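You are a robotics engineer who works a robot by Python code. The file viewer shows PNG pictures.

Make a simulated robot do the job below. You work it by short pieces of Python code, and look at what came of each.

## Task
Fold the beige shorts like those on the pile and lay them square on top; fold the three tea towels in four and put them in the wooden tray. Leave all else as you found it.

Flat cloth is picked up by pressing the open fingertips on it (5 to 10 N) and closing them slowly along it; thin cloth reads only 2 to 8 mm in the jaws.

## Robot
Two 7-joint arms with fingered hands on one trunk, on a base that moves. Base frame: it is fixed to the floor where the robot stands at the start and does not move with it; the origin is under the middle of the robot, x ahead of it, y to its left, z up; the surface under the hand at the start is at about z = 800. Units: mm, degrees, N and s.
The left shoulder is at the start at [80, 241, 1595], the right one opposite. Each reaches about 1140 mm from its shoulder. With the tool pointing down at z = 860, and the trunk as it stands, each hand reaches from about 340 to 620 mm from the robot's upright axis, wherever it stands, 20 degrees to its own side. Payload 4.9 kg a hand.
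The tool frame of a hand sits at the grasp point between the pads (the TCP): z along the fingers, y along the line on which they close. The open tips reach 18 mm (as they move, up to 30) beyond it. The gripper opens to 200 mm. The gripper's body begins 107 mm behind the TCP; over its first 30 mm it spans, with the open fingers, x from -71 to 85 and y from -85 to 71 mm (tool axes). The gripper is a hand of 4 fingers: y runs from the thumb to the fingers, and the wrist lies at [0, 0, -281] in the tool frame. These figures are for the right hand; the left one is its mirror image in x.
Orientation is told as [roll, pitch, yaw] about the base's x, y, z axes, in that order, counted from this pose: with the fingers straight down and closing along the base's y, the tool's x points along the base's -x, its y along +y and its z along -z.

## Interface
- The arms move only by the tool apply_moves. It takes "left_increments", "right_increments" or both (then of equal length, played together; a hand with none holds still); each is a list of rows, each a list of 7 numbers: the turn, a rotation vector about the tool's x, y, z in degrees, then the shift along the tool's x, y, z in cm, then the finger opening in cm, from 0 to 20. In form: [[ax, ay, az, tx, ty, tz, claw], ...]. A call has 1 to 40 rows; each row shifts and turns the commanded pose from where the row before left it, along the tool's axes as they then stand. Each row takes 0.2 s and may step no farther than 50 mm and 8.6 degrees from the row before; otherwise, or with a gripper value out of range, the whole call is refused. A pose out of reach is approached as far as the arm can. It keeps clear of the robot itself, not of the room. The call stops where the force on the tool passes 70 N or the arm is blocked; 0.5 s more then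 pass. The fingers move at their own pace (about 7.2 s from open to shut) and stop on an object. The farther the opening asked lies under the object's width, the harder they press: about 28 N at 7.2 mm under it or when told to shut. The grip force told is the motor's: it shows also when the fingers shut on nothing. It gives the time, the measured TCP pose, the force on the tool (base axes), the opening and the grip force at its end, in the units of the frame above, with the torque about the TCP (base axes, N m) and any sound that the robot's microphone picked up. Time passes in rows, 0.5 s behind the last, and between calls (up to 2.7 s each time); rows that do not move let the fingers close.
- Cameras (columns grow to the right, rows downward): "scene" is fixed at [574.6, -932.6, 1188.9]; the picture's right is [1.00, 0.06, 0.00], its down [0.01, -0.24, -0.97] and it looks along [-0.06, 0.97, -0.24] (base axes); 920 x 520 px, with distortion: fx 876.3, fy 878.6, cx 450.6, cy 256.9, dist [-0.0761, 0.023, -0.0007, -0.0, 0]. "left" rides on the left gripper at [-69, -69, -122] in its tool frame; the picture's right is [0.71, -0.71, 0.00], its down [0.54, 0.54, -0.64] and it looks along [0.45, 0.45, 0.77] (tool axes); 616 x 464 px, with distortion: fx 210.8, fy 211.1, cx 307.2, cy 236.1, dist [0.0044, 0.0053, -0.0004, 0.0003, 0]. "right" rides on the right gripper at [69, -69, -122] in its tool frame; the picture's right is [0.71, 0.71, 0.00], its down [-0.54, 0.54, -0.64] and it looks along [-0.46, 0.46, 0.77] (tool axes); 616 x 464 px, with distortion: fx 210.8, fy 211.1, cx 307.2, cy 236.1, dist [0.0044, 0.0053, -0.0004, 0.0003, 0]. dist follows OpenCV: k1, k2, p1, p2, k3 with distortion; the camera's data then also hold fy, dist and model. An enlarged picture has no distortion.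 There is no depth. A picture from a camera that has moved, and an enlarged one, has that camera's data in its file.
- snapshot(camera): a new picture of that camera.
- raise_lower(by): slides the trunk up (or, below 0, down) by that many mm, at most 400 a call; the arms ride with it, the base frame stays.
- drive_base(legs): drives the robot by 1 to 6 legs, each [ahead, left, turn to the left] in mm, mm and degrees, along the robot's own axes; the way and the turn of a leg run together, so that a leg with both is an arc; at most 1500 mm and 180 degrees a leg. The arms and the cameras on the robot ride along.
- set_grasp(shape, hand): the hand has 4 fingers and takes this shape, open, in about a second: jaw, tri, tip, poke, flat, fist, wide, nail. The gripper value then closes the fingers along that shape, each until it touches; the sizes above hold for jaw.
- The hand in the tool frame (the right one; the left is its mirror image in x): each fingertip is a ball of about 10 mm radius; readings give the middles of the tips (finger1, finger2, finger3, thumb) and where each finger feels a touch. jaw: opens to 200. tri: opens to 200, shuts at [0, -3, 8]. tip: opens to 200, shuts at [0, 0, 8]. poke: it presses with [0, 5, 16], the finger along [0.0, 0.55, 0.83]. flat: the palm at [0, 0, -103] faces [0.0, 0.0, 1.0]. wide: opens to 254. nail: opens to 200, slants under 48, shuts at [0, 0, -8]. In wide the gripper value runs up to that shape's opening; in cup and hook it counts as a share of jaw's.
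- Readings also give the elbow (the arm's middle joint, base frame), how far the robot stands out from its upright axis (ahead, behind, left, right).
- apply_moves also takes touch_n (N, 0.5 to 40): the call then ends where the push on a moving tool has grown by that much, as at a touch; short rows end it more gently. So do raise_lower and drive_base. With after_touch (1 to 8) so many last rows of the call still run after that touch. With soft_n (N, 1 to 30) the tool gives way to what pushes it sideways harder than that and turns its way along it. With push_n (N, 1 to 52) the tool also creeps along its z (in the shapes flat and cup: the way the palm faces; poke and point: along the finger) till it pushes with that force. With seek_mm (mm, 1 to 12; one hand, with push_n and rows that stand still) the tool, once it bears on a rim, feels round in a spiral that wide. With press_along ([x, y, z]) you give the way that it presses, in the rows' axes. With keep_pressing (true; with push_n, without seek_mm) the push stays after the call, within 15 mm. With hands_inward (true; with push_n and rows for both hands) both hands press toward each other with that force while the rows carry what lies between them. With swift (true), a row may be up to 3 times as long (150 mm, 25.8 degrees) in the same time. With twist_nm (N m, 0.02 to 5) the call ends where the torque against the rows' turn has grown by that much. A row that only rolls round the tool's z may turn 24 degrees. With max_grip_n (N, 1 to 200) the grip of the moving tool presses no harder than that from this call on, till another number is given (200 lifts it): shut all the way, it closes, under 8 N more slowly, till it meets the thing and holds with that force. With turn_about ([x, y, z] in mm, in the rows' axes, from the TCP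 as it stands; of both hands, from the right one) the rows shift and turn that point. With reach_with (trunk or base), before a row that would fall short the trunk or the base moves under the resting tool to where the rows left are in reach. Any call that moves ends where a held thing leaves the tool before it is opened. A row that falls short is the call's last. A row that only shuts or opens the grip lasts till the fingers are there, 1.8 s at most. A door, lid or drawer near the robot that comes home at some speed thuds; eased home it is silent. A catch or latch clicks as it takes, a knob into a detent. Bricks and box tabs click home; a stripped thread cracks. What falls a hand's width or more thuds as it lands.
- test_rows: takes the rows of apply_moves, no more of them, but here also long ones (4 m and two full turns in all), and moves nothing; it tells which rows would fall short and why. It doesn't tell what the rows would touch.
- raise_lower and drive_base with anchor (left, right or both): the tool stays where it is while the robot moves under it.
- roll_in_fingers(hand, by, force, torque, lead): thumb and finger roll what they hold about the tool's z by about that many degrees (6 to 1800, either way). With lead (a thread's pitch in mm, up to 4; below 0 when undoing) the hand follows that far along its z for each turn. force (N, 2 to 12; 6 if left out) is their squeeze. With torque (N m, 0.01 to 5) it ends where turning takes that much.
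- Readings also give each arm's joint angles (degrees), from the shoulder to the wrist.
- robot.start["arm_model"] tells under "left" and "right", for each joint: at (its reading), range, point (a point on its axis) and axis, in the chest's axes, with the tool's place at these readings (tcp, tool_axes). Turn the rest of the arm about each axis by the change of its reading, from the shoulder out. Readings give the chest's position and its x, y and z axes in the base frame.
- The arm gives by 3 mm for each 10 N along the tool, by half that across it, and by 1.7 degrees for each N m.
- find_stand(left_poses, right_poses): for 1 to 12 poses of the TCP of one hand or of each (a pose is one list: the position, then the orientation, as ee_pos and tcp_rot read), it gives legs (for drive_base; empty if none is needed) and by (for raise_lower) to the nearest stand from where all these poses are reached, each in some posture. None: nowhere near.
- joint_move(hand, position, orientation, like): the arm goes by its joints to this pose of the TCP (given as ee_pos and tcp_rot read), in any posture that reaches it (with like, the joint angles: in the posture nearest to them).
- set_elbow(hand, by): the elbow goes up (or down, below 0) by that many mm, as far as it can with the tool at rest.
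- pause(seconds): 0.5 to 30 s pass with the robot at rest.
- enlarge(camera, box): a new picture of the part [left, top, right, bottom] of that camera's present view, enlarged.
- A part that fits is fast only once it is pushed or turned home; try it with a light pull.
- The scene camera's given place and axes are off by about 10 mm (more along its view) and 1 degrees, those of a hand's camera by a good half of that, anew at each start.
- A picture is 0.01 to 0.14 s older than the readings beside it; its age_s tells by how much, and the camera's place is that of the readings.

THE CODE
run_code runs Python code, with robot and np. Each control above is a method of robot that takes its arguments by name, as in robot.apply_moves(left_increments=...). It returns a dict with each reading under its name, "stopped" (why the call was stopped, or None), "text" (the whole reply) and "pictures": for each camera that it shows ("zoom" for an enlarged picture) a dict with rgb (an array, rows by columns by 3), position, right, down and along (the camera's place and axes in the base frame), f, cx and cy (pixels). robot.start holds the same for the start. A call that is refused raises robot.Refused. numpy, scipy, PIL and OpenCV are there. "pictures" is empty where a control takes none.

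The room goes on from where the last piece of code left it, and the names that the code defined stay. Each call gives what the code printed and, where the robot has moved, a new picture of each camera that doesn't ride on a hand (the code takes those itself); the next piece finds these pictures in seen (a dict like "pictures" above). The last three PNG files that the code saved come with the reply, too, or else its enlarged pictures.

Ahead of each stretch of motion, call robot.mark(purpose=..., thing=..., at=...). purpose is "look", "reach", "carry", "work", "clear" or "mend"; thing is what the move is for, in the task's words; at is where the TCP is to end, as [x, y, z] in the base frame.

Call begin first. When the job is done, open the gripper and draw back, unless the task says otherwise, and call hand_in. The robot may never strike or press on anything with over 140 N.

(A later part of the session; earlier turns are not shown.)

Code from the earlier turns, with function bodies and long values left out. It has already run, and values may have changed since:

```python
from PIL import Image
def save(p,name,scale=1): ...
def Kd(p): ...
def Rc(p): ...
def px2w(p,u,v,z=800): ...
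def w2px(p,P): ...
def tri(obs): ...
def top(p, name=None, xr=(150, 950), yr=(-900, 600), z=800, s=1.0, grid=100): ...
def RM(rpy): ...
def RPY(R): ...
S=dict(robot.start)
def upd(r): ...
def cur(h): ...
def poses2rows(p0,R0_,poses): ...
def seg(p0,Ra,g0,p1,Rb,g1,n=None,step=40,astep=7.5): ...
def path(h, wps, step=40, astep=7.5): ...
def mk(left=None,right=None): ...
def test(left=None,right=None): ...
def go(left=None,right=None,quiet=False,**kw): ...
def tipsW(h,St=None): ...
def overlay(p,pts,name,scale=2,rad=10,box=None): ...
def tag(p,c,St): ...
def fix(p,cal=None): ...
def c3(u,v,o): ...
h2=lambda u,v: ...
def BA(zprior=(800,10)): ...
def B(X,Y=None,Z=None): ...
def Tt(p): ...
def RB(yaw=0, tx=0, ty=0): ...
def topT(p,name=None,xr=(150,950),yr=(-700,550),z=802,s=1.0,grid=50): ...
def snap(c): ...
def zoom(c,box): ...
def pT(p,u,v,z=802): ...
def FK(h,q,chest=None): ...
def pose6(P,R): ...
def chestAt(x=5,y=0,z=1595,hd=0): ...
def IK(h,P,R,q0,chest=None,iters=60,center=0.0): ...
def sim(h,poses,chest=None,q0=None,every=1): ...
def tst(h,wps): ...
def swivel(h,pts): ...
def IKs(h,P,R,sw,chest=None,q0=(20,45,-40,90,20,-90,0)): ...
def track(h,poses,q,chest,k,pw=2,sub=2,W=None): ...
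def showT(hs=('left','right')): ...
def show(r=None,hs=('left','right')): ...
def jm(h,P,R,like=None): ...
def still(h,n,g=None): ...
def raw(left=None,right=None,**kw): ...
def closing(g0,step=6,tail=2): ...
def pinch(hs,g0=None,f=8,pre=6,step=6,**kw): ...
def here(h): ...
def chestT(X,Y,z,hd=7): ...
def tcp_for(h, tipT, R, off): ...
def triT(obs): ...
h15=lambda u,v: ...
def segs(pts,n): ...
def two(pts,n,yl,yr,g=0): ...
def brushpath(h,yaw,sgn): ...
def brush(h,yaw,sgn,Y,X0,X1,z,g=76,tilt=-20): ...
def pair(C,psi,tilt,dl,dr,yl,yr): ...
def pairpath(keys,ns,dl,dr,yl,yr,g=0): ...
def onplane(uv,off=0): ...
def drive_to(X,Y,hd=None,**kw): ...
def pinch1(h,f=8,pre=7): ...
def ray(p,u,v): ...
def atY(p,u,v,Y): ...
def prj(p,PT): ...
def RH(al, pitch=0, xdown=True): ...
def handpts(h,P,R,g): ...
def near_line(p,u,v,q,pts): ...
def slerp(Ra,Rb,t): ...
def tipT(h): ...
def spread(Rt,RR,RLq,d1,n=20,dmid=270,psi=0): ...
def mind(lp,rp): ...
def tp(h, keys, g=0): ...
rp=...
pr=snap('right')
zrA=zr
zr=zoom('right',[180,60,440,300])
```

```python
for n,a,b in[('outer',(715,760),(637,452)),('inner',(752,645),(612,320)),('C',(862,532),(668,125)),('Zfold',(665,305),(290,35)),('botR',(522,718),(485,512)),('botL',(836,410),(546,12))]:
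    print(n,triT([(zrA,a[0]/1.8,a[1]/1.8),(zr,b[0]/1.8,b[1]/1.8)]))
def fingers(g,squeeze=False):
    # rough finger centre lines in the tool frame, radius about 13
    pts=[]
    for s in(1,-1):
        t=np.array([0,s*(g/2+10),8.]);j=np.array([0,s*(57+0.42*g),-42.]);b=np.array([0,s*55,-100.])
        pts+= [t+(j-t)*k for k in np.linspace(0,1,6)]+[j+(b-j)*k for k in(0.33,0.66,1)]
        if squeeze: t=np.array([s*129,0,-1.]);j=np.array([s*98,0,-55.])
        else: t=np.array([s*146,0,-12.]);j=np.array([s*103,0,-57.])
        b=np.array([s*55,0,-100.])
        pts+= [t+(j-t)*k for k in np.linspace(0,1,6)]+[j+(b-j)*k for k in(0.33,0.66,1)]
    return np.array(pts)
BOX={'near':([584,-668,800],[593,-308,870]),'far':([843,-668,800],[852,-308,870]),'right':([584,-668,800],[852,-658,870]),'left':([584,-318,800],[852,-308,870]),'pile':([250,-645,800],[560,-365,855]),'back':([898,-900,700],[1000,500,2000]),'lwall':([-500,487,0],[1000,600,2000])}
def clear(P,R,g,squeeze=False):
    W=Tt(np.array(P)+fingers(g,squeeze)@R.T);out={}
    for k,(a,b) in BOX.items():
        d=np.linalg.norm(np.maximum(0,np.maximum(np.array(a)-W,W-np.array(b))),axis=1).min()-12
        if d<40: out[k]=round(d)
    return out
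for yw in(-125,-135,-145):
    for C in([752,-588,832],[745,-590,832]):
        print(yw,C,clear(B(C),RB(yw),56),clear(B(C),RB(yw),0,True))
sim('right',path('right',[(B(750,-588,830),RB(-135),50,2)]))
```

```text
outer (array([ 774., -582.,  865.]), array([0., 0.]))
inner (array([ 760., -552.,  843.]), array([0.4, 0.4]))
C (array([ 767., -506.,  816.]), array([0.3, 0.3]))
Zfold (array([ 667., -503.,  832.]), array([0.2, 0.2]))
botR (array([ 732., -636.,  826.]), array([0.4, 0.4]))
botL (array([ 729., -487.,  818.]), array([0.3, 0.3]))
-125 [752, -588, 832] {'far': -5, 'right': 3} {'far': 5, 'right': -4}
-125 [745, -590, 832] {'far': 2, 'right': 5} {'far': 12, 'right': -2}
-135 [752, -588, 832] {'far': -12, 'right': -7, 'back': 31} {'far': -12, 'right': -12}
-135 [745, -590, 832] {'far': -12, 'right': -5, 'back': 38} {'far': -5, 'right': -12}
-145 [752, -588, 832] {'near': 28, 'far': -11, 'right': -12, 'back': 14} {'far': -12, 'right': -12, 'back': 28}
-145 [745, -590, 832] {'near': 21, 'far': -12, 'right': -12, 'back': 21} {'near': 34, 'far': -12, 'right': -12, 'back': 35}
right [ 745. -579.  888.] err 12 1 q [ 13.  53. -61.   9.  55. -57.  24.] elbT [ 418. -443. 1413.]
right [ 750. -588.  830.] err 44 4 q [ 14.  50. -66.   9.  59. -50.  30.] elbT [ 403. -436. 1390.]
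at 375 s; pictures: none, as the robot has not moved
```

```python
for yw in(-115,-125,-135,-150,-165,-180,-195):
    for tx,ty in((0,0),(10,0),(15,-8)):
        Q=RB(yw,tx,ty);P=tcp_for('right',[748,-582,846],Q,[0,0,8])
        print(yw,tx,ty,clear(P,Q,56),clear(P,Q,0,True),'low',Tt(P+fingers(56)@Q.T)[:,2].min().round())
```

```text
-115 0 0 {'far': 21, 'right': 20} {'far': 28, 'right': 9} low 846.0
-115 10 0 {'far': 26, 'right': 15} {'far': 31, 'right': 5} low 840.0
-115 15 -8 {'far': 26, 'right': 16} {'far': 31, 'right': 5} low 835.0
-125 0 0 {'far': -1, 'right': 12} {'far': 9, 'right': 0} low 846.0
-125 10 0 {'far': 7, 'right': 4} {'far': 12, 'right': -5} low 841.0
-125 15 -8 {'far': 5, 'right': 5} {'far': 12, 'right': -6} low 835.0
-135 0 0 {'far': -12, 'right': 0, 'back': 35} {'far': -8, 'right': -11} low 846.0
-135 10 0 {'far': 2, 'right': -7, 'back': 40} {'far': -5, 'right': -12} low 841.0
-135 15 -8 {'near': 39, 'far': -4, 'right': -10} {'far': -4, 'right': -12} low 835.0
-150 0 0 {'near': 17, 'far': 4, 'right': -9, 'back': 12} {'near': 31, 'far': -10, 'right': 0, 'back': 26} low 846.0
-150 10 0 {'near': 15, 'far': 13, 'right': -9, 'back': 17} {'near': 31, 'far': -6, 'right': 0, 'back': 30} low 843.0
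-150 15 -8 {'near': 14, 'far': 11, 'right': -8, 'back': 20} {'near': 32, 'far': -7, 'right': -1, 'back': 31} low 837.0
-165 0 0 {'near': 2, 'far': 13, 'right': 4, 'pile': 36, 'back': -3} {'near': 18, 'far': -1, 'right': 21, 'back': 13} low 846.0
-165 10 0 {'near': 1, 'far': 23, 'right': 5, 'pile': 34, 'back': 3} {'near': 19, 'far': 6, 'right': 23, 'back': 17} low 841.0
-165 15 -8 {'near': 1, 'far': 25, 'right': 14, 'pile': 34, 'back': 6} {'near': 20, 'far': 7, 'right': 30, 'back': 19} low 834.0
-180 0 0 {'near': -3, 'far': 16, 'right': 2, 'pile': 31, 'back': -8} {'near': 14, 'far': 2, 'right': 20, 'back': 9} low 846.0
-180 10 0 {'near': -4, 'far': 27, 'right': 2, 'pile': 29, 'back': -2} {'near': 14, 'far': 10, 'right': 20, 'back': 13} low 840.0
-180 15 -8 {'near': -3, 'far': 33, 'right': 10, 'pile': 30, 'back': 2} {'near': 16, 'far': 14, 'right': 28, 'back': 16} low 827.0
-195 0 0 {'near': 2, 'far': 13, 'right': 4, 'pile': 36, 'back': -3} {'near': 18, 'far': -1, 'right': 21, 'back': 13} low 846.0
-195 10 0 {'near': 1, 'far': 23, 'right': 2, 'pile': 34, 'back': 3} {'near': 19, 'far': 6, 'right': 19, 'back': 17} low 841.0
-195 15 -8 {'near': 2, 'far': 33, 'right': 9, 'pile': 35, 'back': 8} {'near': 21, 'far': 13, 'right': 27, 'back': 21} low 824.0
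at 375 s; pictures: none, as the robot has not moved
```

```python
Q=RB(-116,3);Pg=tcp_for('right',[744,-585,839],Q,[0,0,8])
print(clear(Pg,Q,58),clear(Pg,Q,0,True))
robot.mark(purpose='mend',thing='red tea towel in the tray',at=list(Pg))
go(right=path('right',[(Pg+[0,0,130],Q,58,3)]),quiet=True)
upd(robot.raise_lower(by=-105))
go(right=path('right',[(Pg,Q,58,3)]),quiet=True,touch_n=8);showT()
zr=zoom('right',[180,60,440,300]);save(zr,'zr.png',1.6)
```

```text
{'far': 24, 'right': 16} {'far': 31, 'right': 6}
t 380.3 stopped: None baseT [ 38.6 -66.6] -11.6 chest z 1558.9
  left [ 456.5  387.7 1000.9] [  1.1 -70.    9.4] F [-0.1, 0.0, -0.2] w 44.9 gf 0.1 elb [ 113.  -60. 1167.] q [ 88. -34.   2. 120.  72. -68.   4.]
  right [ 743.6 -583.9  847.7] [   2.7    1.  -116.2] F [-0.4, 1.2, 0.6] w 58.0 gf 0.0 elb [ 339. -532. 1272.] q [ 32.  48. -66.  44.  45. -71.  23.]
at 380 s; pictures: scene, zr.png
```

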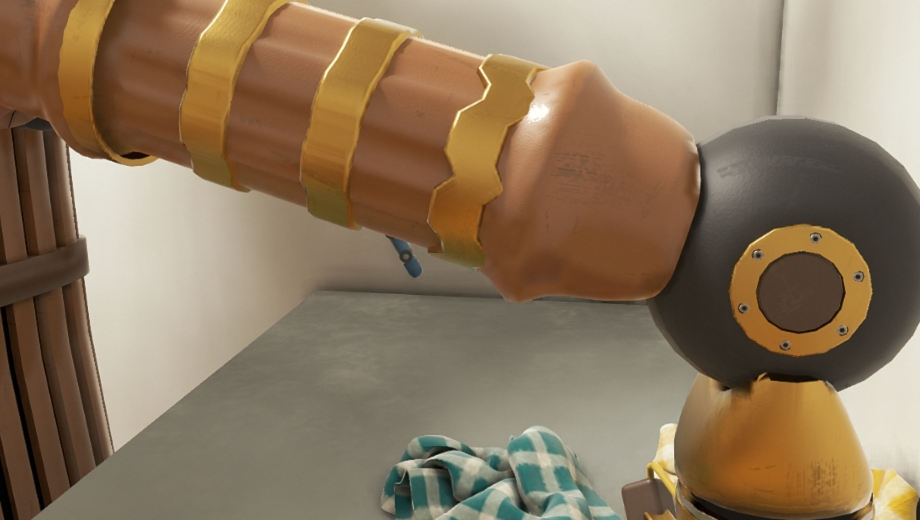

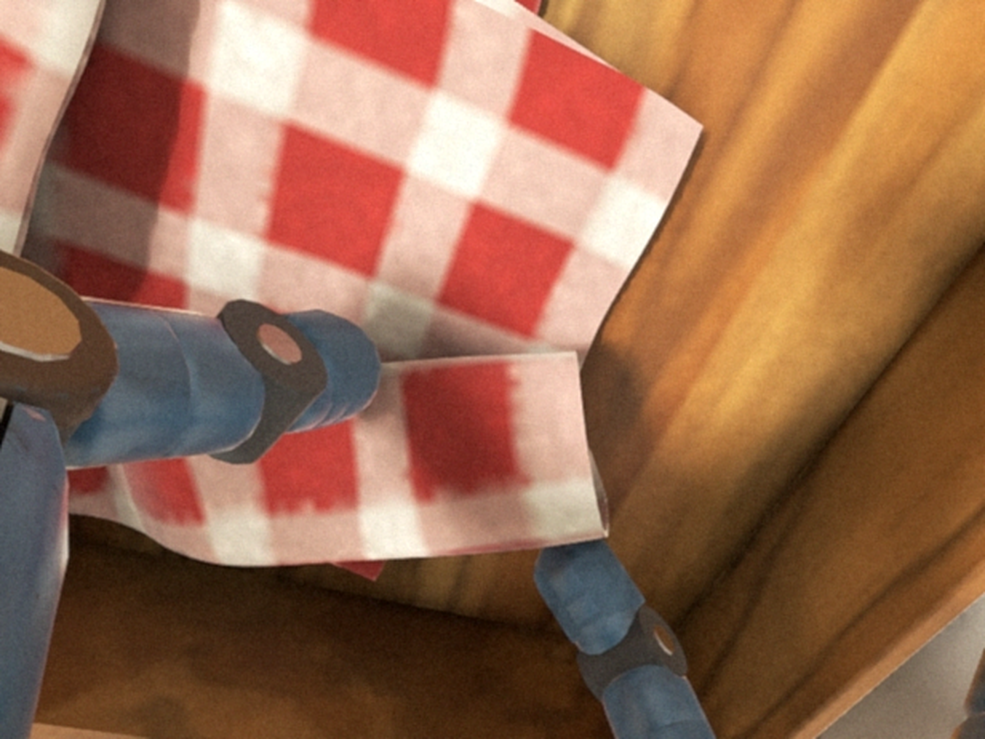

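```python
raw(right=still('right',2,0));print(S['right_fingertips'])
zr=zoom('right',[180,60,440,300]);save(zr,'zr.png',1.6)
```

```text
t 383.6 stopped: None baseT [ 38.5 -66.6] -11.6 chest z 1558.9
  right [ 743.5 -584.2  847.2] [   2.6    1.  -116.2] F [-0.6, 1.2, 1.0] w 0.0 gf 28.0 elb [ 340. -530. 1272.] q [ 32.  48. -66.  44.  45. -71.  23.]
[[125.2, 0.1, 0.6], [0.3, 7.1, 11.9], [-125.8, -0.6, 0.4], [0.2, -10.5, 11.6]]
at 384 s; pictures: scene, zr.png
```

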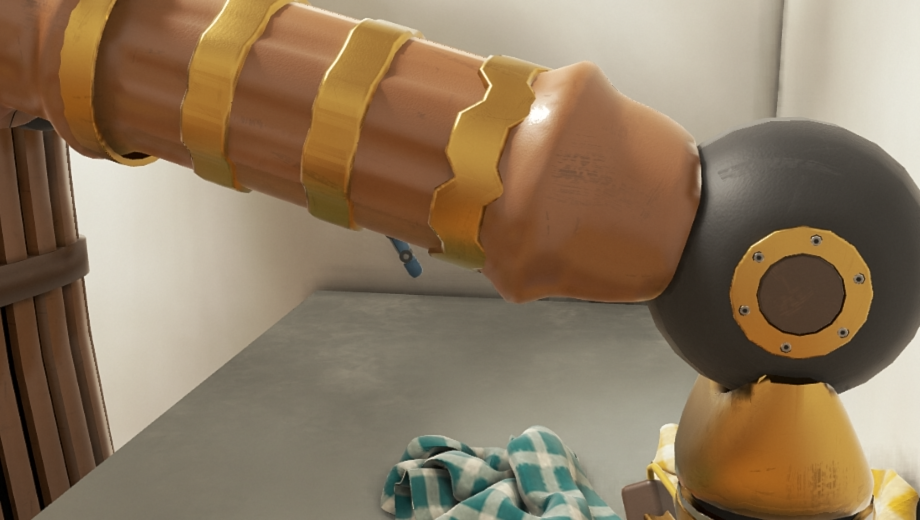

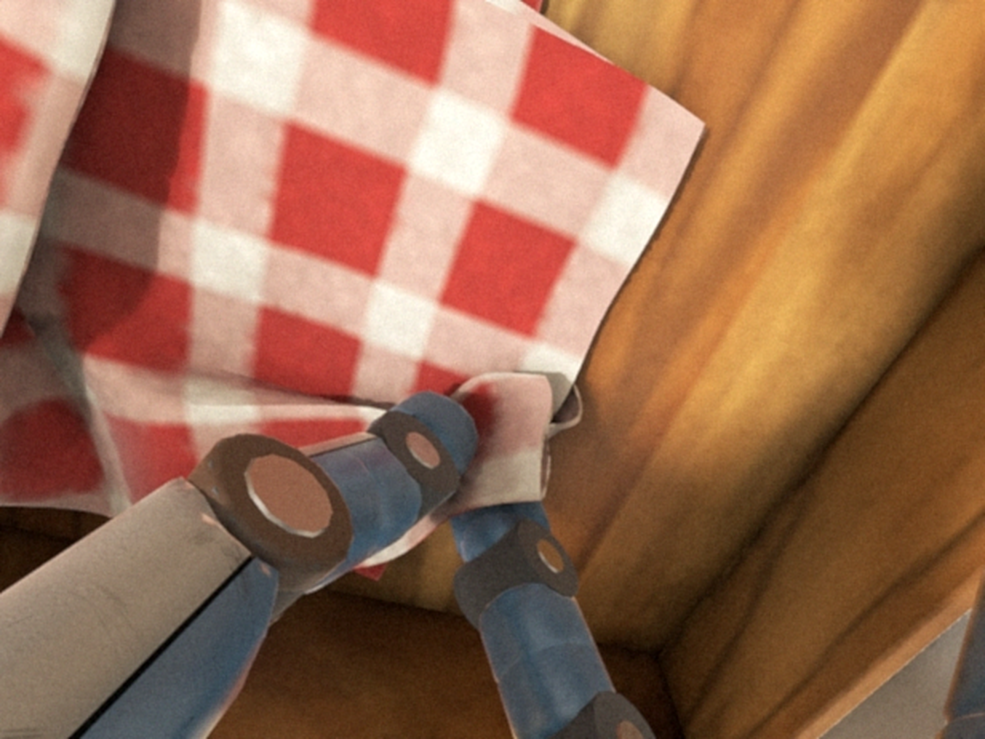

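```python
rp=path('right',[(B(742,-582,880),RB(-116,3),0,3),(B(715,-560,980),RB(-116,5),0,5)])
go(right=rp,quiet=True);showT(['right'])
pr=snap('right');save(pr,'r.png',1.4)
fut=path('right',[(B(690,-500,1260),RB(-100,35),0,10),(B(600,-200,1270),RB(-90,40),0,10),(B(560,100,1270),RB(-90,40),0,10)])
sim('right',fut,every=3)
```

```text
t 385.7 stopped: None baseT [ 38.5 -66.6] -11.6 chest z 1558.9
  right [ 713.5 -560.2  980.3] [   4.6    2.4 -115.8] F [-0.1, 1.2, 0.2] w 0.0 gf 27.7 elb [ 271. -582. 1258.] q [ 47.  46. -70.  77.  42. -90.  33.]
right [ 711. -554. 1008.] err 0 0 q [ 49.  46. -70.  82.  41. -90.  33.] elbT [ 259. -589. 1256.]
right [ 704. -536. 1092.] err 0 0 q [ 55.  45. -71.  98.  40. -93.  33.] elbT [ 228. -604. 1252.]
right [ 697. -518. 1176.] err 0 0 q [ 59.  45. -70. 110.  40. -94.  33.] elbT [ 211. -616. 1255.]
right [ 690. -500. 1260.] err 0 0 q [ 61.  47. -67. 120.  41. -94.  32.] elbT [ 205. -630. 1266.]
right [ 663. -410. 1263.] err 0 0 q [ 57.  45. -72. 129.  35. -98.  39.] elbT [ 219. -607. 1251.]
right [ 636. -320. 1266.] err 0 0 q [  50.   44.  -76.  135.   28. -104.   46.] elbT [ 251. -580. 1244.]
right [ 609. -230. 1269.] err 0 0 q [  39.   44.  -79.  139.   21. -110.   54.] elbT [ 298. -540. 1245.]
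right [ 592. -140. 1270.] err 0 0 q [  26.   55.  -85.  137.   24. -112.   72.] elbT [ 382. -513. 1306.]
right [ 580.  -50. 1270.] err 0 0 q [  12.   66.  -88.  131.   30. -111.   90.] elbT [ 457. -447. 1380.]
right [ 568.   40. 1270.] err 0 0 q [  -1.   69.  -87.  122.   33. -112.   97.] elbT [ 486. -355. 1404.]
right [ 560.  100. 1270.] err 0 0 q [ -10.   70.  -86.  116.   33. -113.   98.] elbT [ 488. -293. 1408.]
at 386 s; pictures: scene, r.png
```

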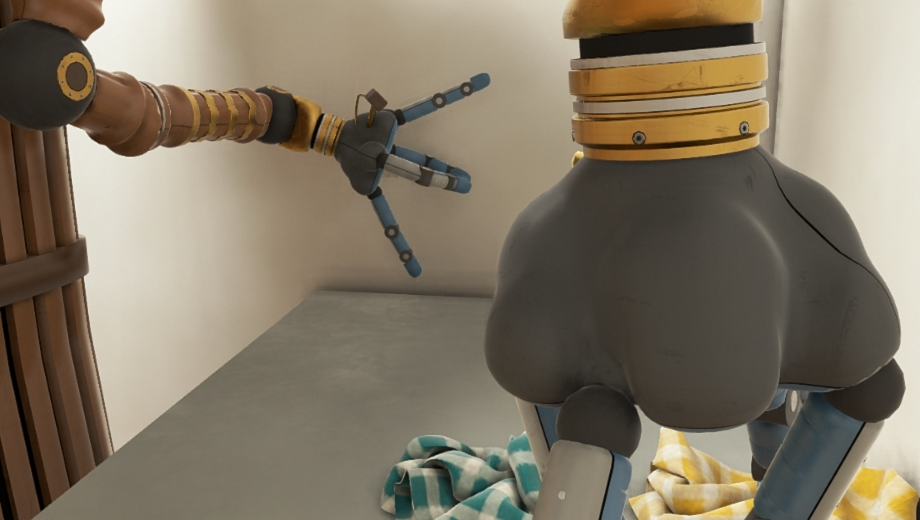

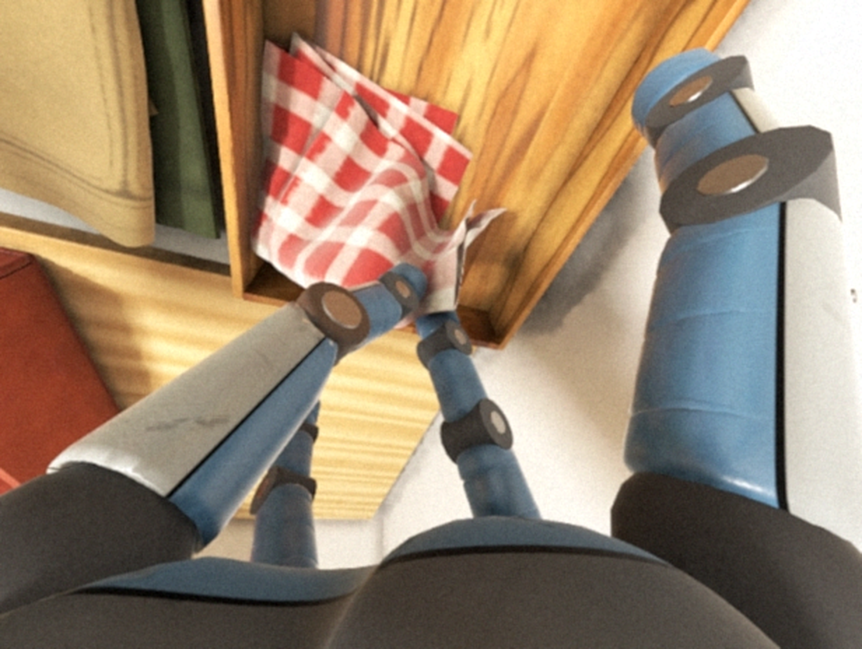

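```python
robot.mark(purpose='mend',thing='red tea towel',at=list(B(560,20,1290)))
upd(robot.raise_lower(by=130))
rp=path('right',[(B(690,-500,1295),RB(-105,28),0,6),(B(620,-220,1300),RB(-95,32),0,9),(B(560,20,1270),RB(-90,32),0,8)])
sim('right',rp,every=5);r=test(right=rp)
if 'every row' in r['text']: go(right=rp,quiet=True)
showT()
zs=zoom('scene',[300,0,700,400]);save(zs,'zs.png',1.3)
pr=snap('right');pl=snap('left');Image.fromarray(np.hstack([pl['rgb'],pr['rgb']])).save('lr.png')
```

```text
right [ 711. -550. 1140.] err 0 0 q [ 50.  45. -70.  83.  41. -90.  33.] elbT [ 255. -589. 1382.]
right [ 690. -500. 1295.] err 0 0 q [ 61.  43. -72. 113.  38. -93.  33.] elbT [ 197. -605. 1367.]
right [ 651. -344. 1298.] err 0 0 q [ 54.  38. -80. 126.  27. -99.  43.] elbT [ 217. -559. 1340.]
right [ 612. -190. 1296.] err 0 0 q [  38.   36.  -84.  129.   16. -105.   54.] elbT [ 272. -496. 1330.]
right [ 575.  -40. 1277.] err 0 0 q [  14.   37.  -82.  123.    9. -110.   66.] elbT [ 329. -400. 1333.]
right [ 560.   20. 1270.] err 0 0 q [   4.   38.  -79.  118.    9. -111.   70.] elbT [ 347. -354. 1340.]
every row is in reach
right fingertips at the last pose, as now bent (base frame): [[575.0, 67.0, 1262.0], [570.0, -49.0, 1261.0], [546.0, -163.0, 1263.0], [554.0, -47.0, 1251.0]]
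t 393.8 stopped: None baseT [ 38.5 -66.6] -11.6 chest z 1688.7
  left [ 456.9  389.7 1129.5] [  0.8 -70.    9.7] F [0.1, -1.2, -0.6] w 44.9 gf 0.0 elb [ 113.  -60. 1297.] q [ 88. -34.   2. 120.  71. -68.   4.]
  right [ 559.4   21.3 1267.3] [ 32.2  -0.1 -89.8] F [-1.6, 2.0, 0.2] w 0.0 gf 28.0 elb [ 345. -354. 1338.] q [   4.   37.  -80.  118.    8. -111.   70.]
at 394 s; pictures: scene, zs.png, lr.png
```

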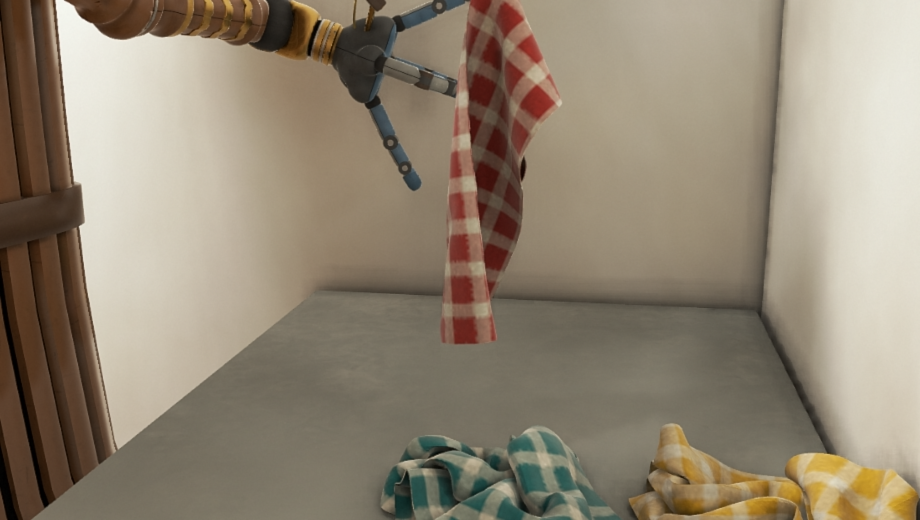

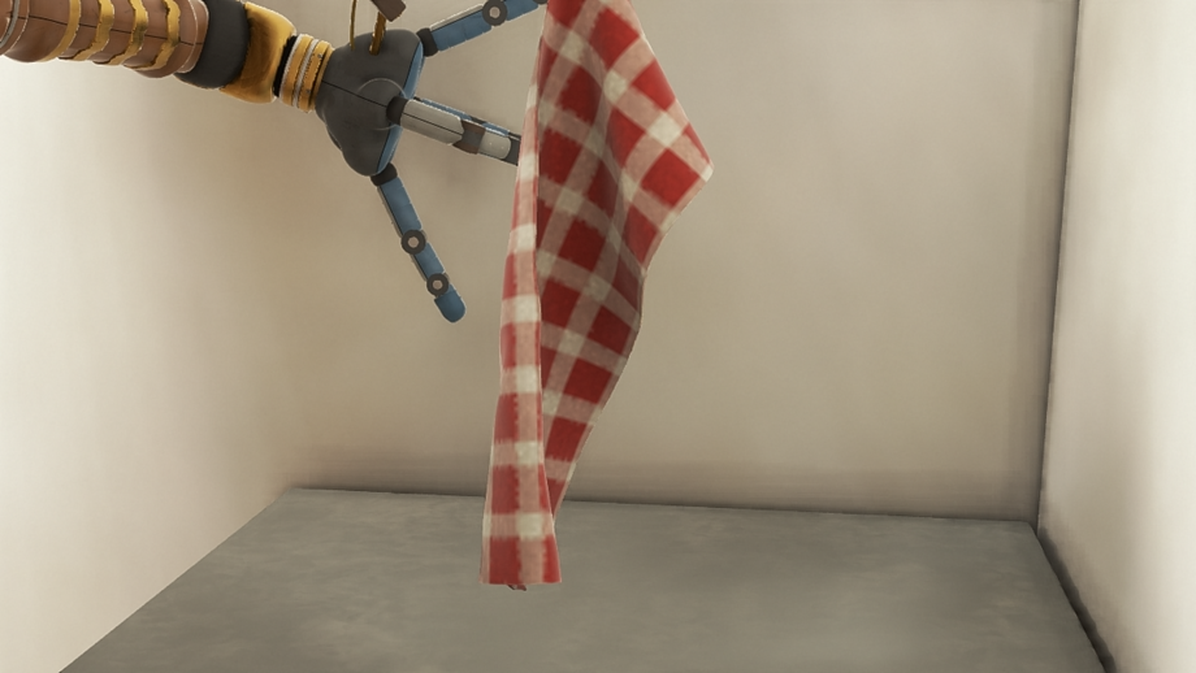

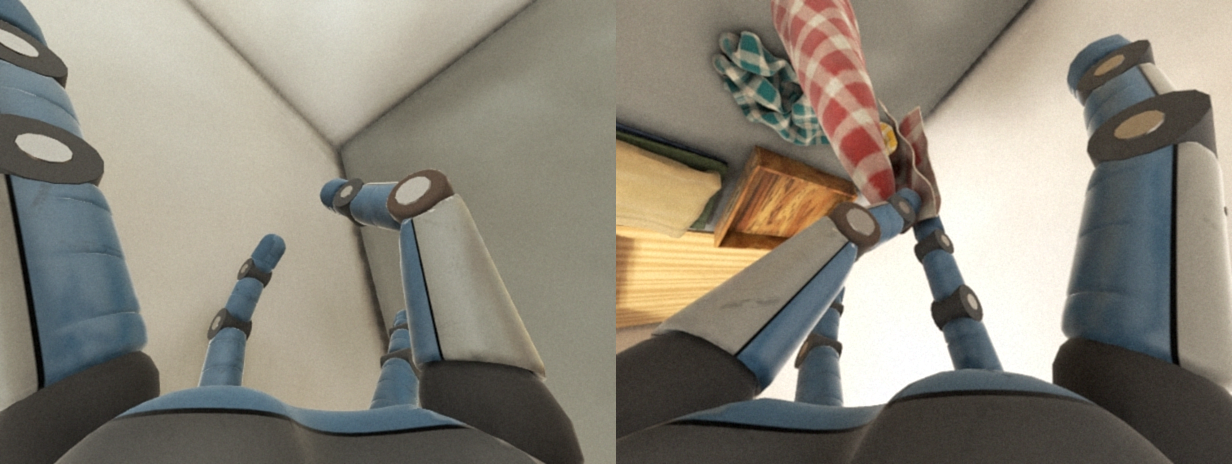

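```python
z1=zoom('scene',[480,40,600,170]);z2=zoom('scene',[410,260,530,360])
Image.fromarray(np.vstack([z1['rgb'],z2['rgb']])).save('zs.png')
zr=zoom('right',[140,0,360,240]);save(zr,'zr.png',1.8)
ps=snap('scene')
for uv in[(562,103),(442,343),(496,342),(524,165)]: print(uv,[atY(ps,*uv,Y) for Y in(-30,20,70)])
```

```text
(562, 103) [array([ 630.,  -30., 1137.]), array([ 627.,   20., 1134.]), array([ 624.,   70., 1130.])]
(442, 343) [array([517., -30., 902.]), array([506.,  20., 884.]), array([496.,  70., 866.])]
(496, 342) [array([571., -30., 906.]), array([564.,  20., 888.]), array([557.,  70., 871.])]
(524, 165) [array([ 596.,  -30., 1080.]), array([ 591.,   20., 1073.]), array([ 586.,   70., 1066.])]
at 398 s; pictures: zs.png, zr.png
```

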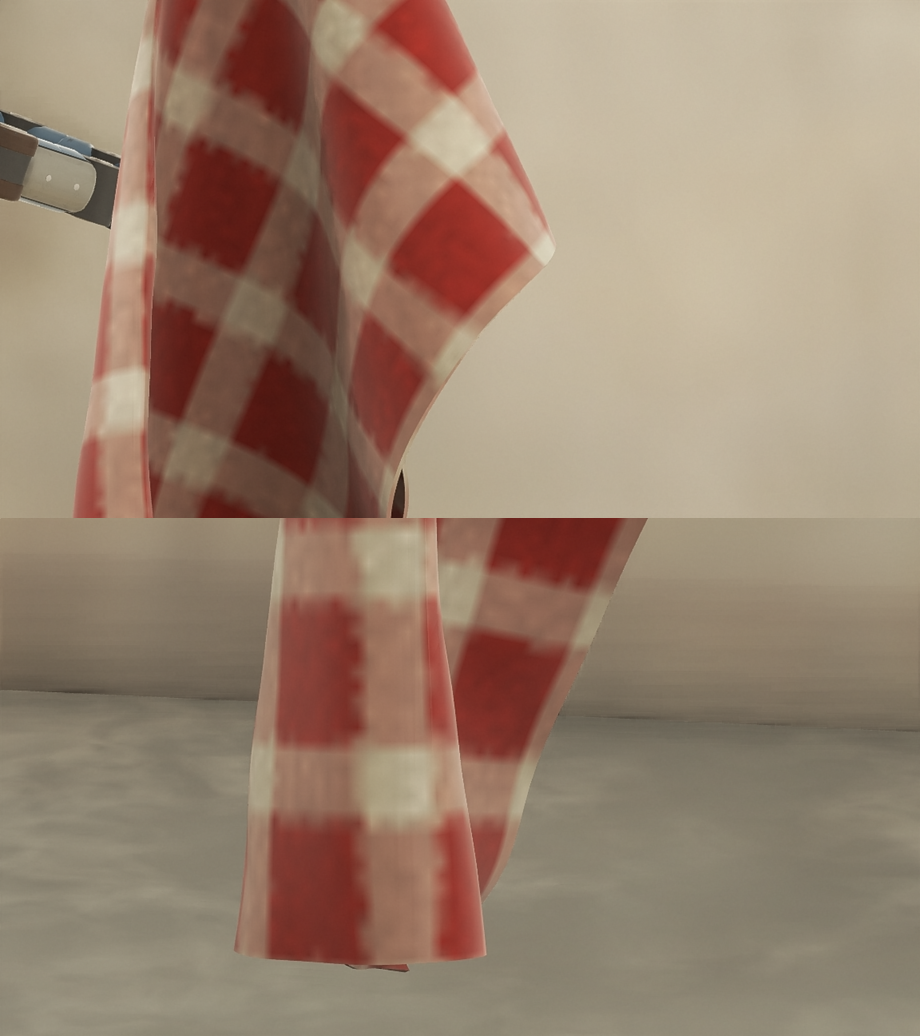

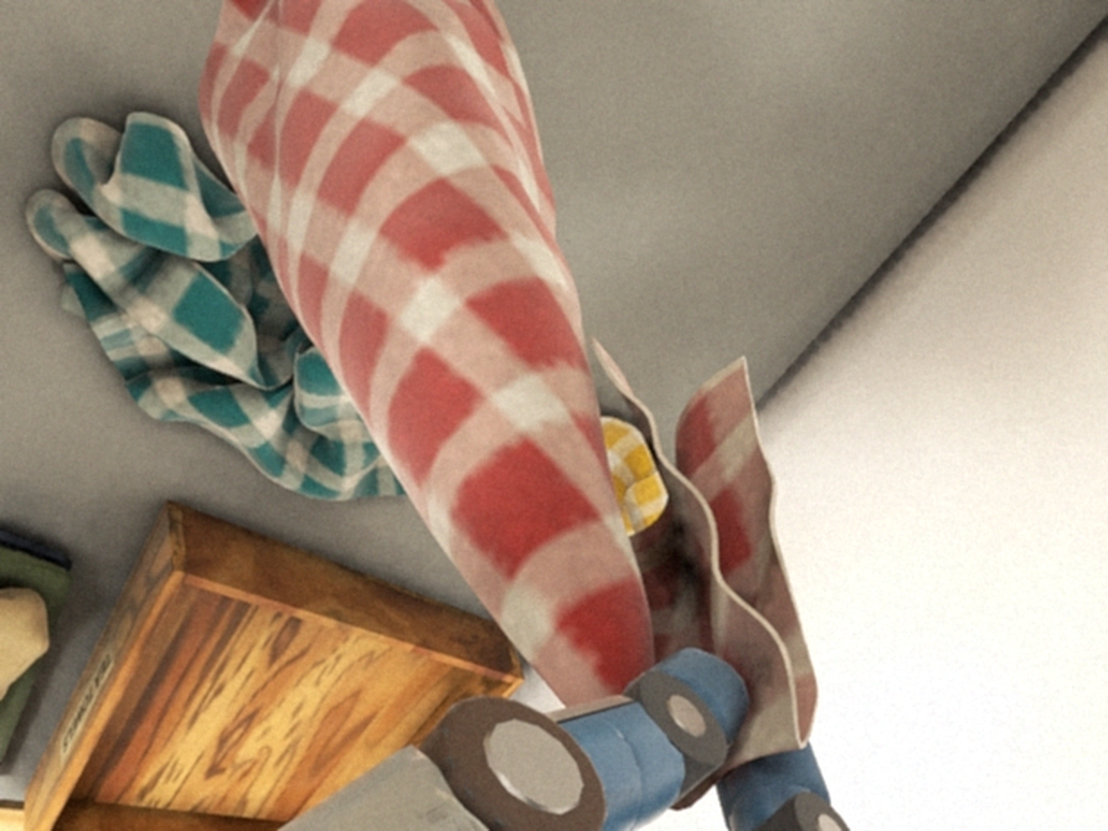

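```python
pin=tipT('right');print(pin)
for uv in[(597,342),(745,358),(678,425),(640,540),(715,545),(775,500),(805,742)]:
    print(uv)
    for z in(1230,1190,1160,1140,1120):
        P=pT(zr,uv[0]/1.8,uv[1]/1.8,z);print('   ',P.round(),round(np.linalg.norm(P-pin)),prj(ps,P))
```

```text
[ 565.8   21.3 1257.1]
(597, 342)
    [ 507.   59. 1230.] 75 [446.2   3.3]
    [ 530.   49. 1190.] 81 [467.5  43.6]
    [ 548.   41. 1160.] 101 [483.7  74.3]
    [ 559.   36. 1140.] 118 [494.6  95. ]
    [ 571.   31. 1120.] 138 [505.6 115.8]
(745, 358)
    [ 527.   71. 1230.] 69 [467.7   3.5]
    [ 558.   65. 1190.] 81 [497.1  43.5]
    [ 581.   61. 1160.] 106 [519.2  73.7]
    [ 596.   58. 1140.] 127 [533.9  93.9]
    [ 612.   56. 1120.] 149 [548.8 114.2]
(678, 425)
    [ 525.   57. 1230.] 60 [464.1   2.9]
    [ 556.   46. 1190.] 72 [492.6  43.4]
    [ 579.   38. 1160.] 99 [514.4  74.4]
    [ 594.   32. 1140.] 121 [529.   95.3]
    [ 609.   27. 1120.] 144 [543.7 116.5]
(640, 540)
    [ 535.   36. 1230.] 44 [470.4   1.8]
    [ 569.   18. 1190.] 67 [502.4  43.3]
    [ 595.    4. 1160.] 103 [527.3  75.6]
    [ 612.   -6. 1140.] 129 [544.2  97.7]
    [ 629.  -15. 1120.] 155 [561.5 120.2]
(715, 545)
    [ 549.   43. 1230.] 39 [485.7   1.9]
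    [ 589.   27. 1190.] 71 [523.7  43.2]
    [ 618.   15. 1160.] 111 [553.1  75.2]
    [ 638.    7. 1140.] 138 [573.1  97.1]
    [ 658.   -1. 1120.] 167 [593.3 119.3]
(775, 500)
    [ 552.   57. 1230.] 47 [490.6   2.5]
    [ 593.   46. 1190.] 77 [529.8  43.2]
    [ 623.   38. 1160.] 114 [559.8  74.5]
    [ 644.   33. 1140.] 141 [580.   95.6]
    [ 664.   27. 1120.] 169 [600.4 117. ]
(805, 742)
    [ 633.    6. 1230.] 74 [569.1  -1.3]
    [ 704.  -24. 1190.] 160 [646.9  42.7]
    [ 758.  -47. 1160.] 226 [709.3  78.3]
    [ 793.  -62. 1140.] 269 [752.9 103.3]
    [ 829.  -77. 1120.] 313 [798.3 129.5]
at 398 s; pictures: none, as the robot has not moved
```

```python
rp=path('right',[(B(620,20,1372),RB(-35,48),0,14)])
lp=tp('left',[([440,250,1060],RH(-5,8),7,50),([455,90,1012],RH(-18,0),7,50)])
sim('right',rp,every=4);sim('left',lp,every=4);print(mind(lp,rp))
r=test(lp,rp)
```

```text
right [ 564.   21. 1275.] err 0 0 q [   4.   39.  -80.  118.    9. -111.   67.] elbT [ 354. -354. 1347.]
right [ 581.   21. 1305.] err 0 0 q [   3.   46.  -83.  118.   11. -112.   57.] elbT [ 393. -360. 1385.]
right [ 598.   20. 1335.] err 0 0 q [   3.   53.  -86.  119.   13. -111.   46.] elbT [ 426. -369. 1426.]
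right [ 616.   20. 1365.] err 0 0 q [   4.   61.  -90.  120.   15. -108.   36.] elbT [ 452. -381. 1470.]
right [ 620.   20. 1372.] err 0 0 q [   4.   62.  -90.  121.   16. -108.   33.] elbT [ 458. -385. 1482.]
left [ 453.  370. 1120.] err 0 0 q [ 88. -36.   3. 118.  75. -69.  -1.] elbT [ 108.  -64. 1301.]
left [ 436.  291. 1081.] err 0 0 q [ 85. -38.   5. 109.  86. -77. -17.] elbT [  92.  -76. 1311.]
left [ 432.  206. 1047.] err 0 0 q [ 83. -39.   5.  99.  91. -83. -29.] elbT [  80.  -81. 1316.]
left [ 441.  116. 1019.] err 0 0 q [ 81. -40.   1.  90.  92. -87. -39.] elbT [  74.  -82. 1318.]
left [ 444.   94. 1012.] err 0 0 q [ 80. -40.  -0.  88.  92. -87. -42.] elbT [  73.  -80. 1318.]
[np.float64(212.0), np.float64(201.0), np.float64(187.0), np.float64(175.0), np.float64(166.0), np.float64(160.0), np.float64(157.0), np.float64(151.0), np.float64(147.0), np.float64(145.0), np.float64(147.0), np.float64(151.0), np.float64(158.0), np.float64(166.0)]
every row is in reach
left fingertips at the last pose, as now bent (base frame): [[440.0, 44.0, 1156.0], [472.0, 65.0, 1012.0], [440.0, 45.0, 865.0], [445.0, 6.0, 1011.0]]
right fingertips at the last pose, as now bent (base frame): [[567.0, 17.0, 1297.0], [629.0, -51.0, 1366.0], [677.0, -130.0, 1439.0], [621.0, -65.0, 1360.0]]
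at 399 s; pictures: scene
```

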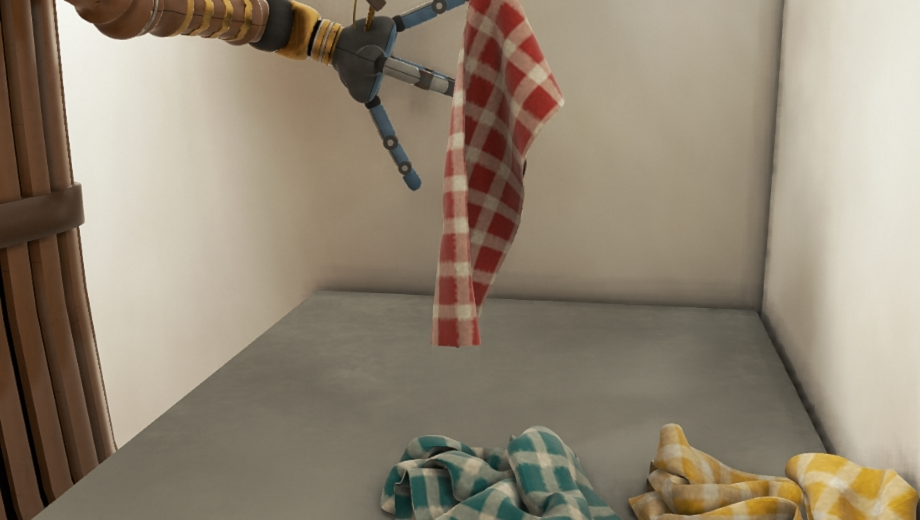

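```python
robot.mark(purpose='mend',thing='lower corner of the red tea towel',at=list(lp[-1][0]))
go(lp,rp,quiet=True);showT()
pl=snap('left');save(pl,'l.png',1.5)
zs=zoom('scene',[380,0,720,300]);save(zs,'zs.png',1.3)
```

```text
t 402.5 stopped: None baseT [ 38.5 -66.6] -11.6 chest z 1688.8
  left [ 443.2   93.8 1011.6] [ 150.4  -89.8 -168.4] F [-2.7, -0.8, -1.3] w 48.6 gf 0.1 elb [  73.  -82. 1317.] q [ 80. -39.   0.  88.  92. -88. -42.]
  right [ 619.6   19.7 1372.1] [ 32.3 -37.2 -46.1] F [-2.8, 3.3, -1.2] w 0.0 gf 28.4 elb [ 458. -384. 1479.] q [   4.   62.  -90.  121.   16. -108.   33.]
at 403 s; pictures: scene, l.png, zs.png
```

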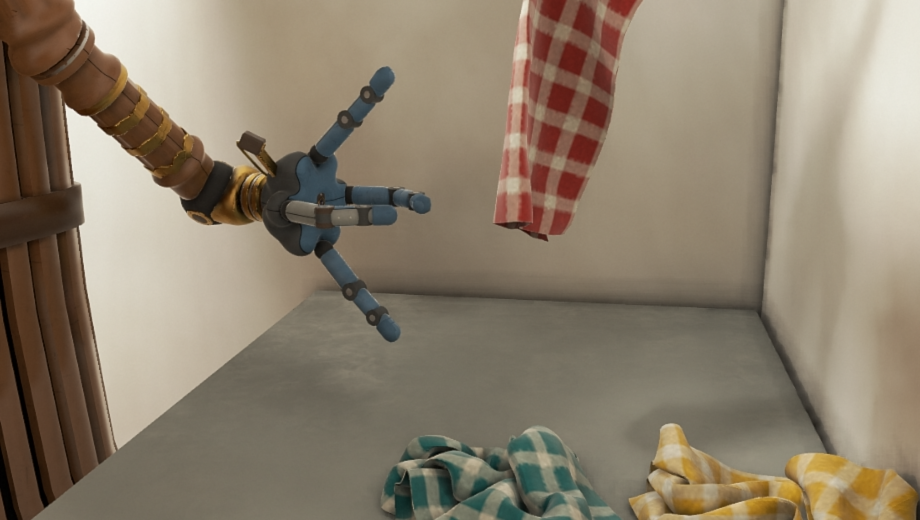

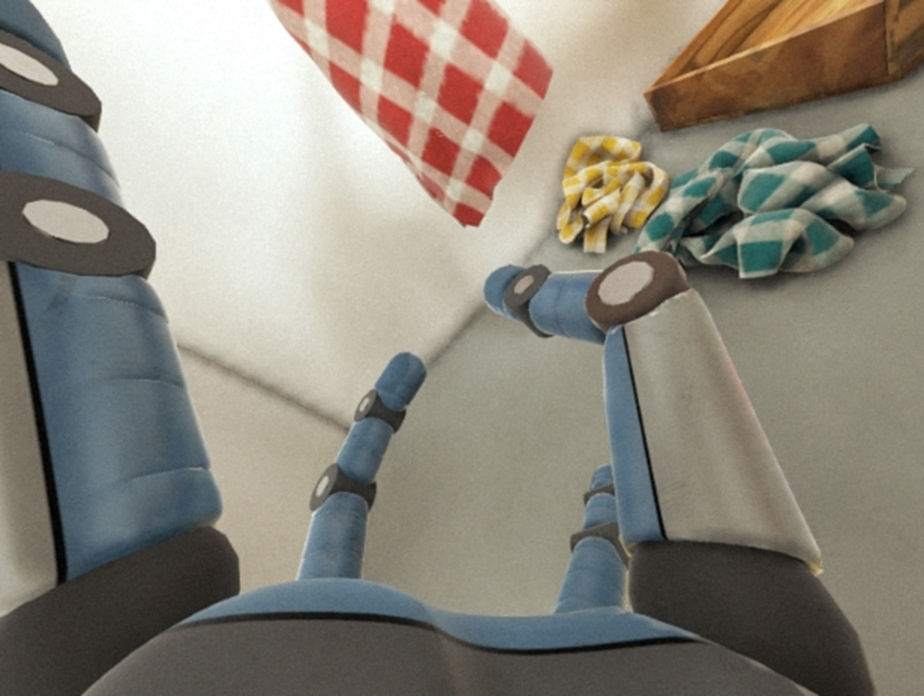

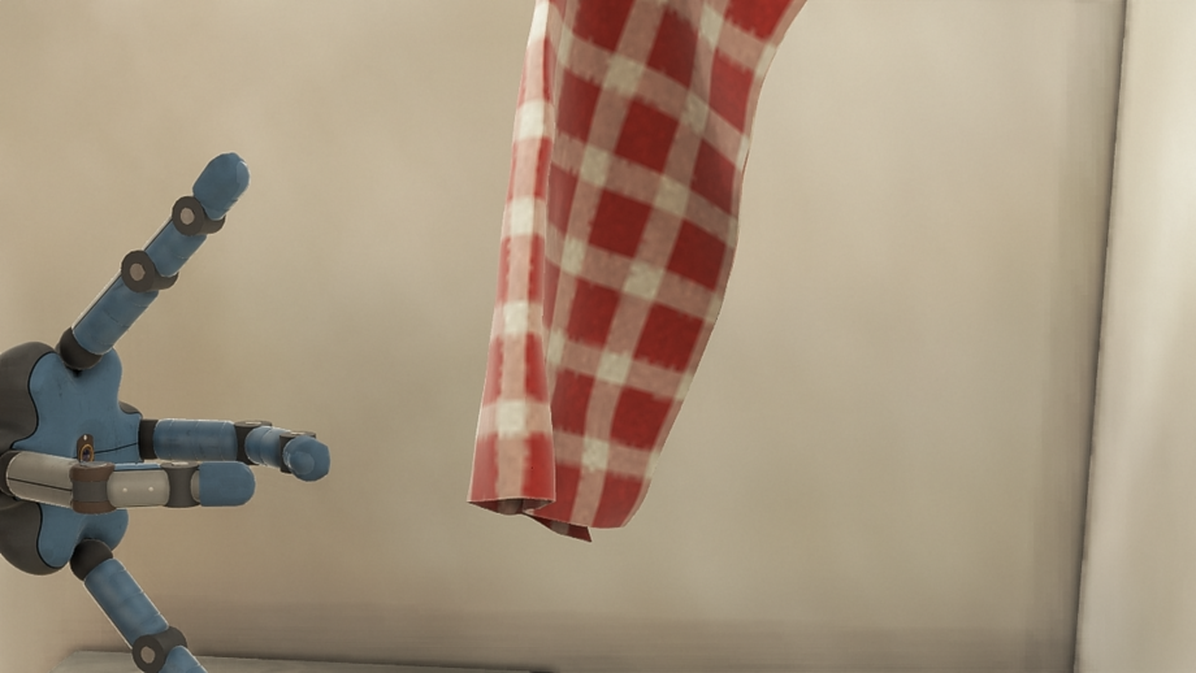

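```python
zl=zoom('left',[240,20,390,170]);save(zl,'zl.png',1.6)
zs=zoom('scene',[470,150,620,260]);save(zs,'zs.png',1.3)
```

```text
at 403 s; pictures: zl.png, zs.png
```

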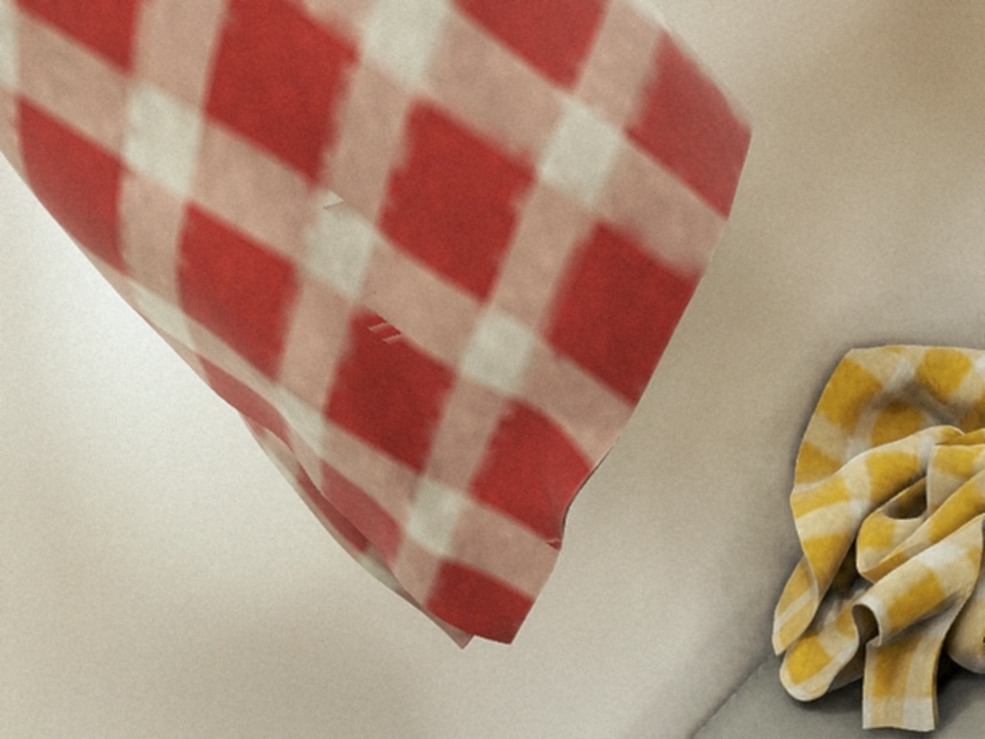

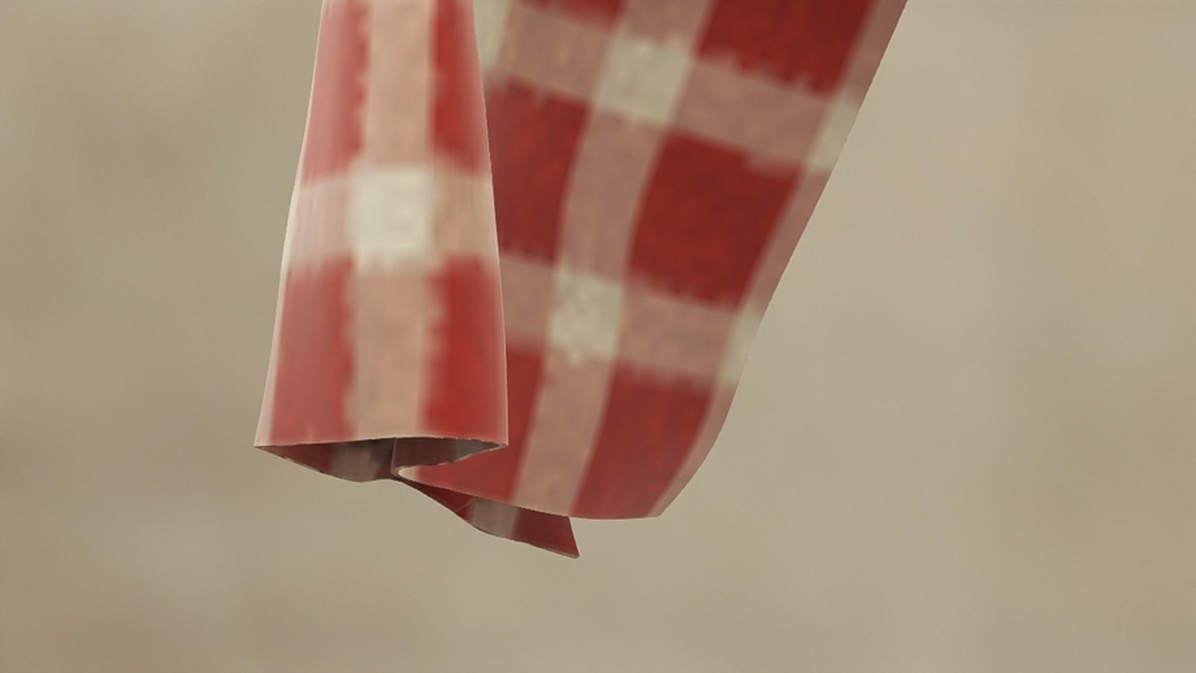

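```python
print('A',triT([(zl,510/1.6,645/1.6),(zs,578/1.3,556/1.3)]))
print('B',triT([(zl,463/1.6,648/1.6),(zs,660/1.3,515/1.3)]))
print('tube',triT([(zl,752/1.6,130/1.6),(zs,255/1.3,446/1.3)]))
be=[(578/1.3,556/1.3),(480/1.3,530/1.3),(400/1.3,480/1.3),(355/1.3,481/1.3),(255/1.3,446/1.3)]
for uv in[(535,595),(562,545),(575,495),(635,410),(700,280)]: print(uv,near_line(zl,uv[0]/1.6,uv[1]/1.6,zs,be))
print(tipT('right'))
```

```text
A (array([609.,  27., 995.]), array([0.1, 0.1]))
B (array([ 622.,   36., 1001.]), array([0.3, 0.3]))
tube (array([ 571.,  -75., 1036.]), array([2.5, 2.5]))
(535, 595) (np.float64(0.029565824816359047), array([ 590.,   17., 1004.]))
(562, 545) (np.float64(0.009099081795146324), array([ 592.,    3., 1007.]))
(575, 495) (np.float64(0.040936997531219176), array([ 583.,   -4., 1014.]))
(635, 410) (np.float64(0.005211387588266682), array([ 614.,  -37., 1010.]))
(700, 280) (np.float64(0.0009359778236388717), array([ 573.,  -50., 1026.]))
[ 628.5   19.7 1364. ]
at 403 s; pictures: none, as the robot has not moved
```

```python
pr=snap('right');save(pr,'r.png',1.6)
print(Tt(fix(pr)['position']).round(),Tt(fix(pr)['along']).round(2))
```

```text
[ 474.    8. 1388.] [ 1.   0.1 -0.1]
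at 403 s; pictures: r.png
```

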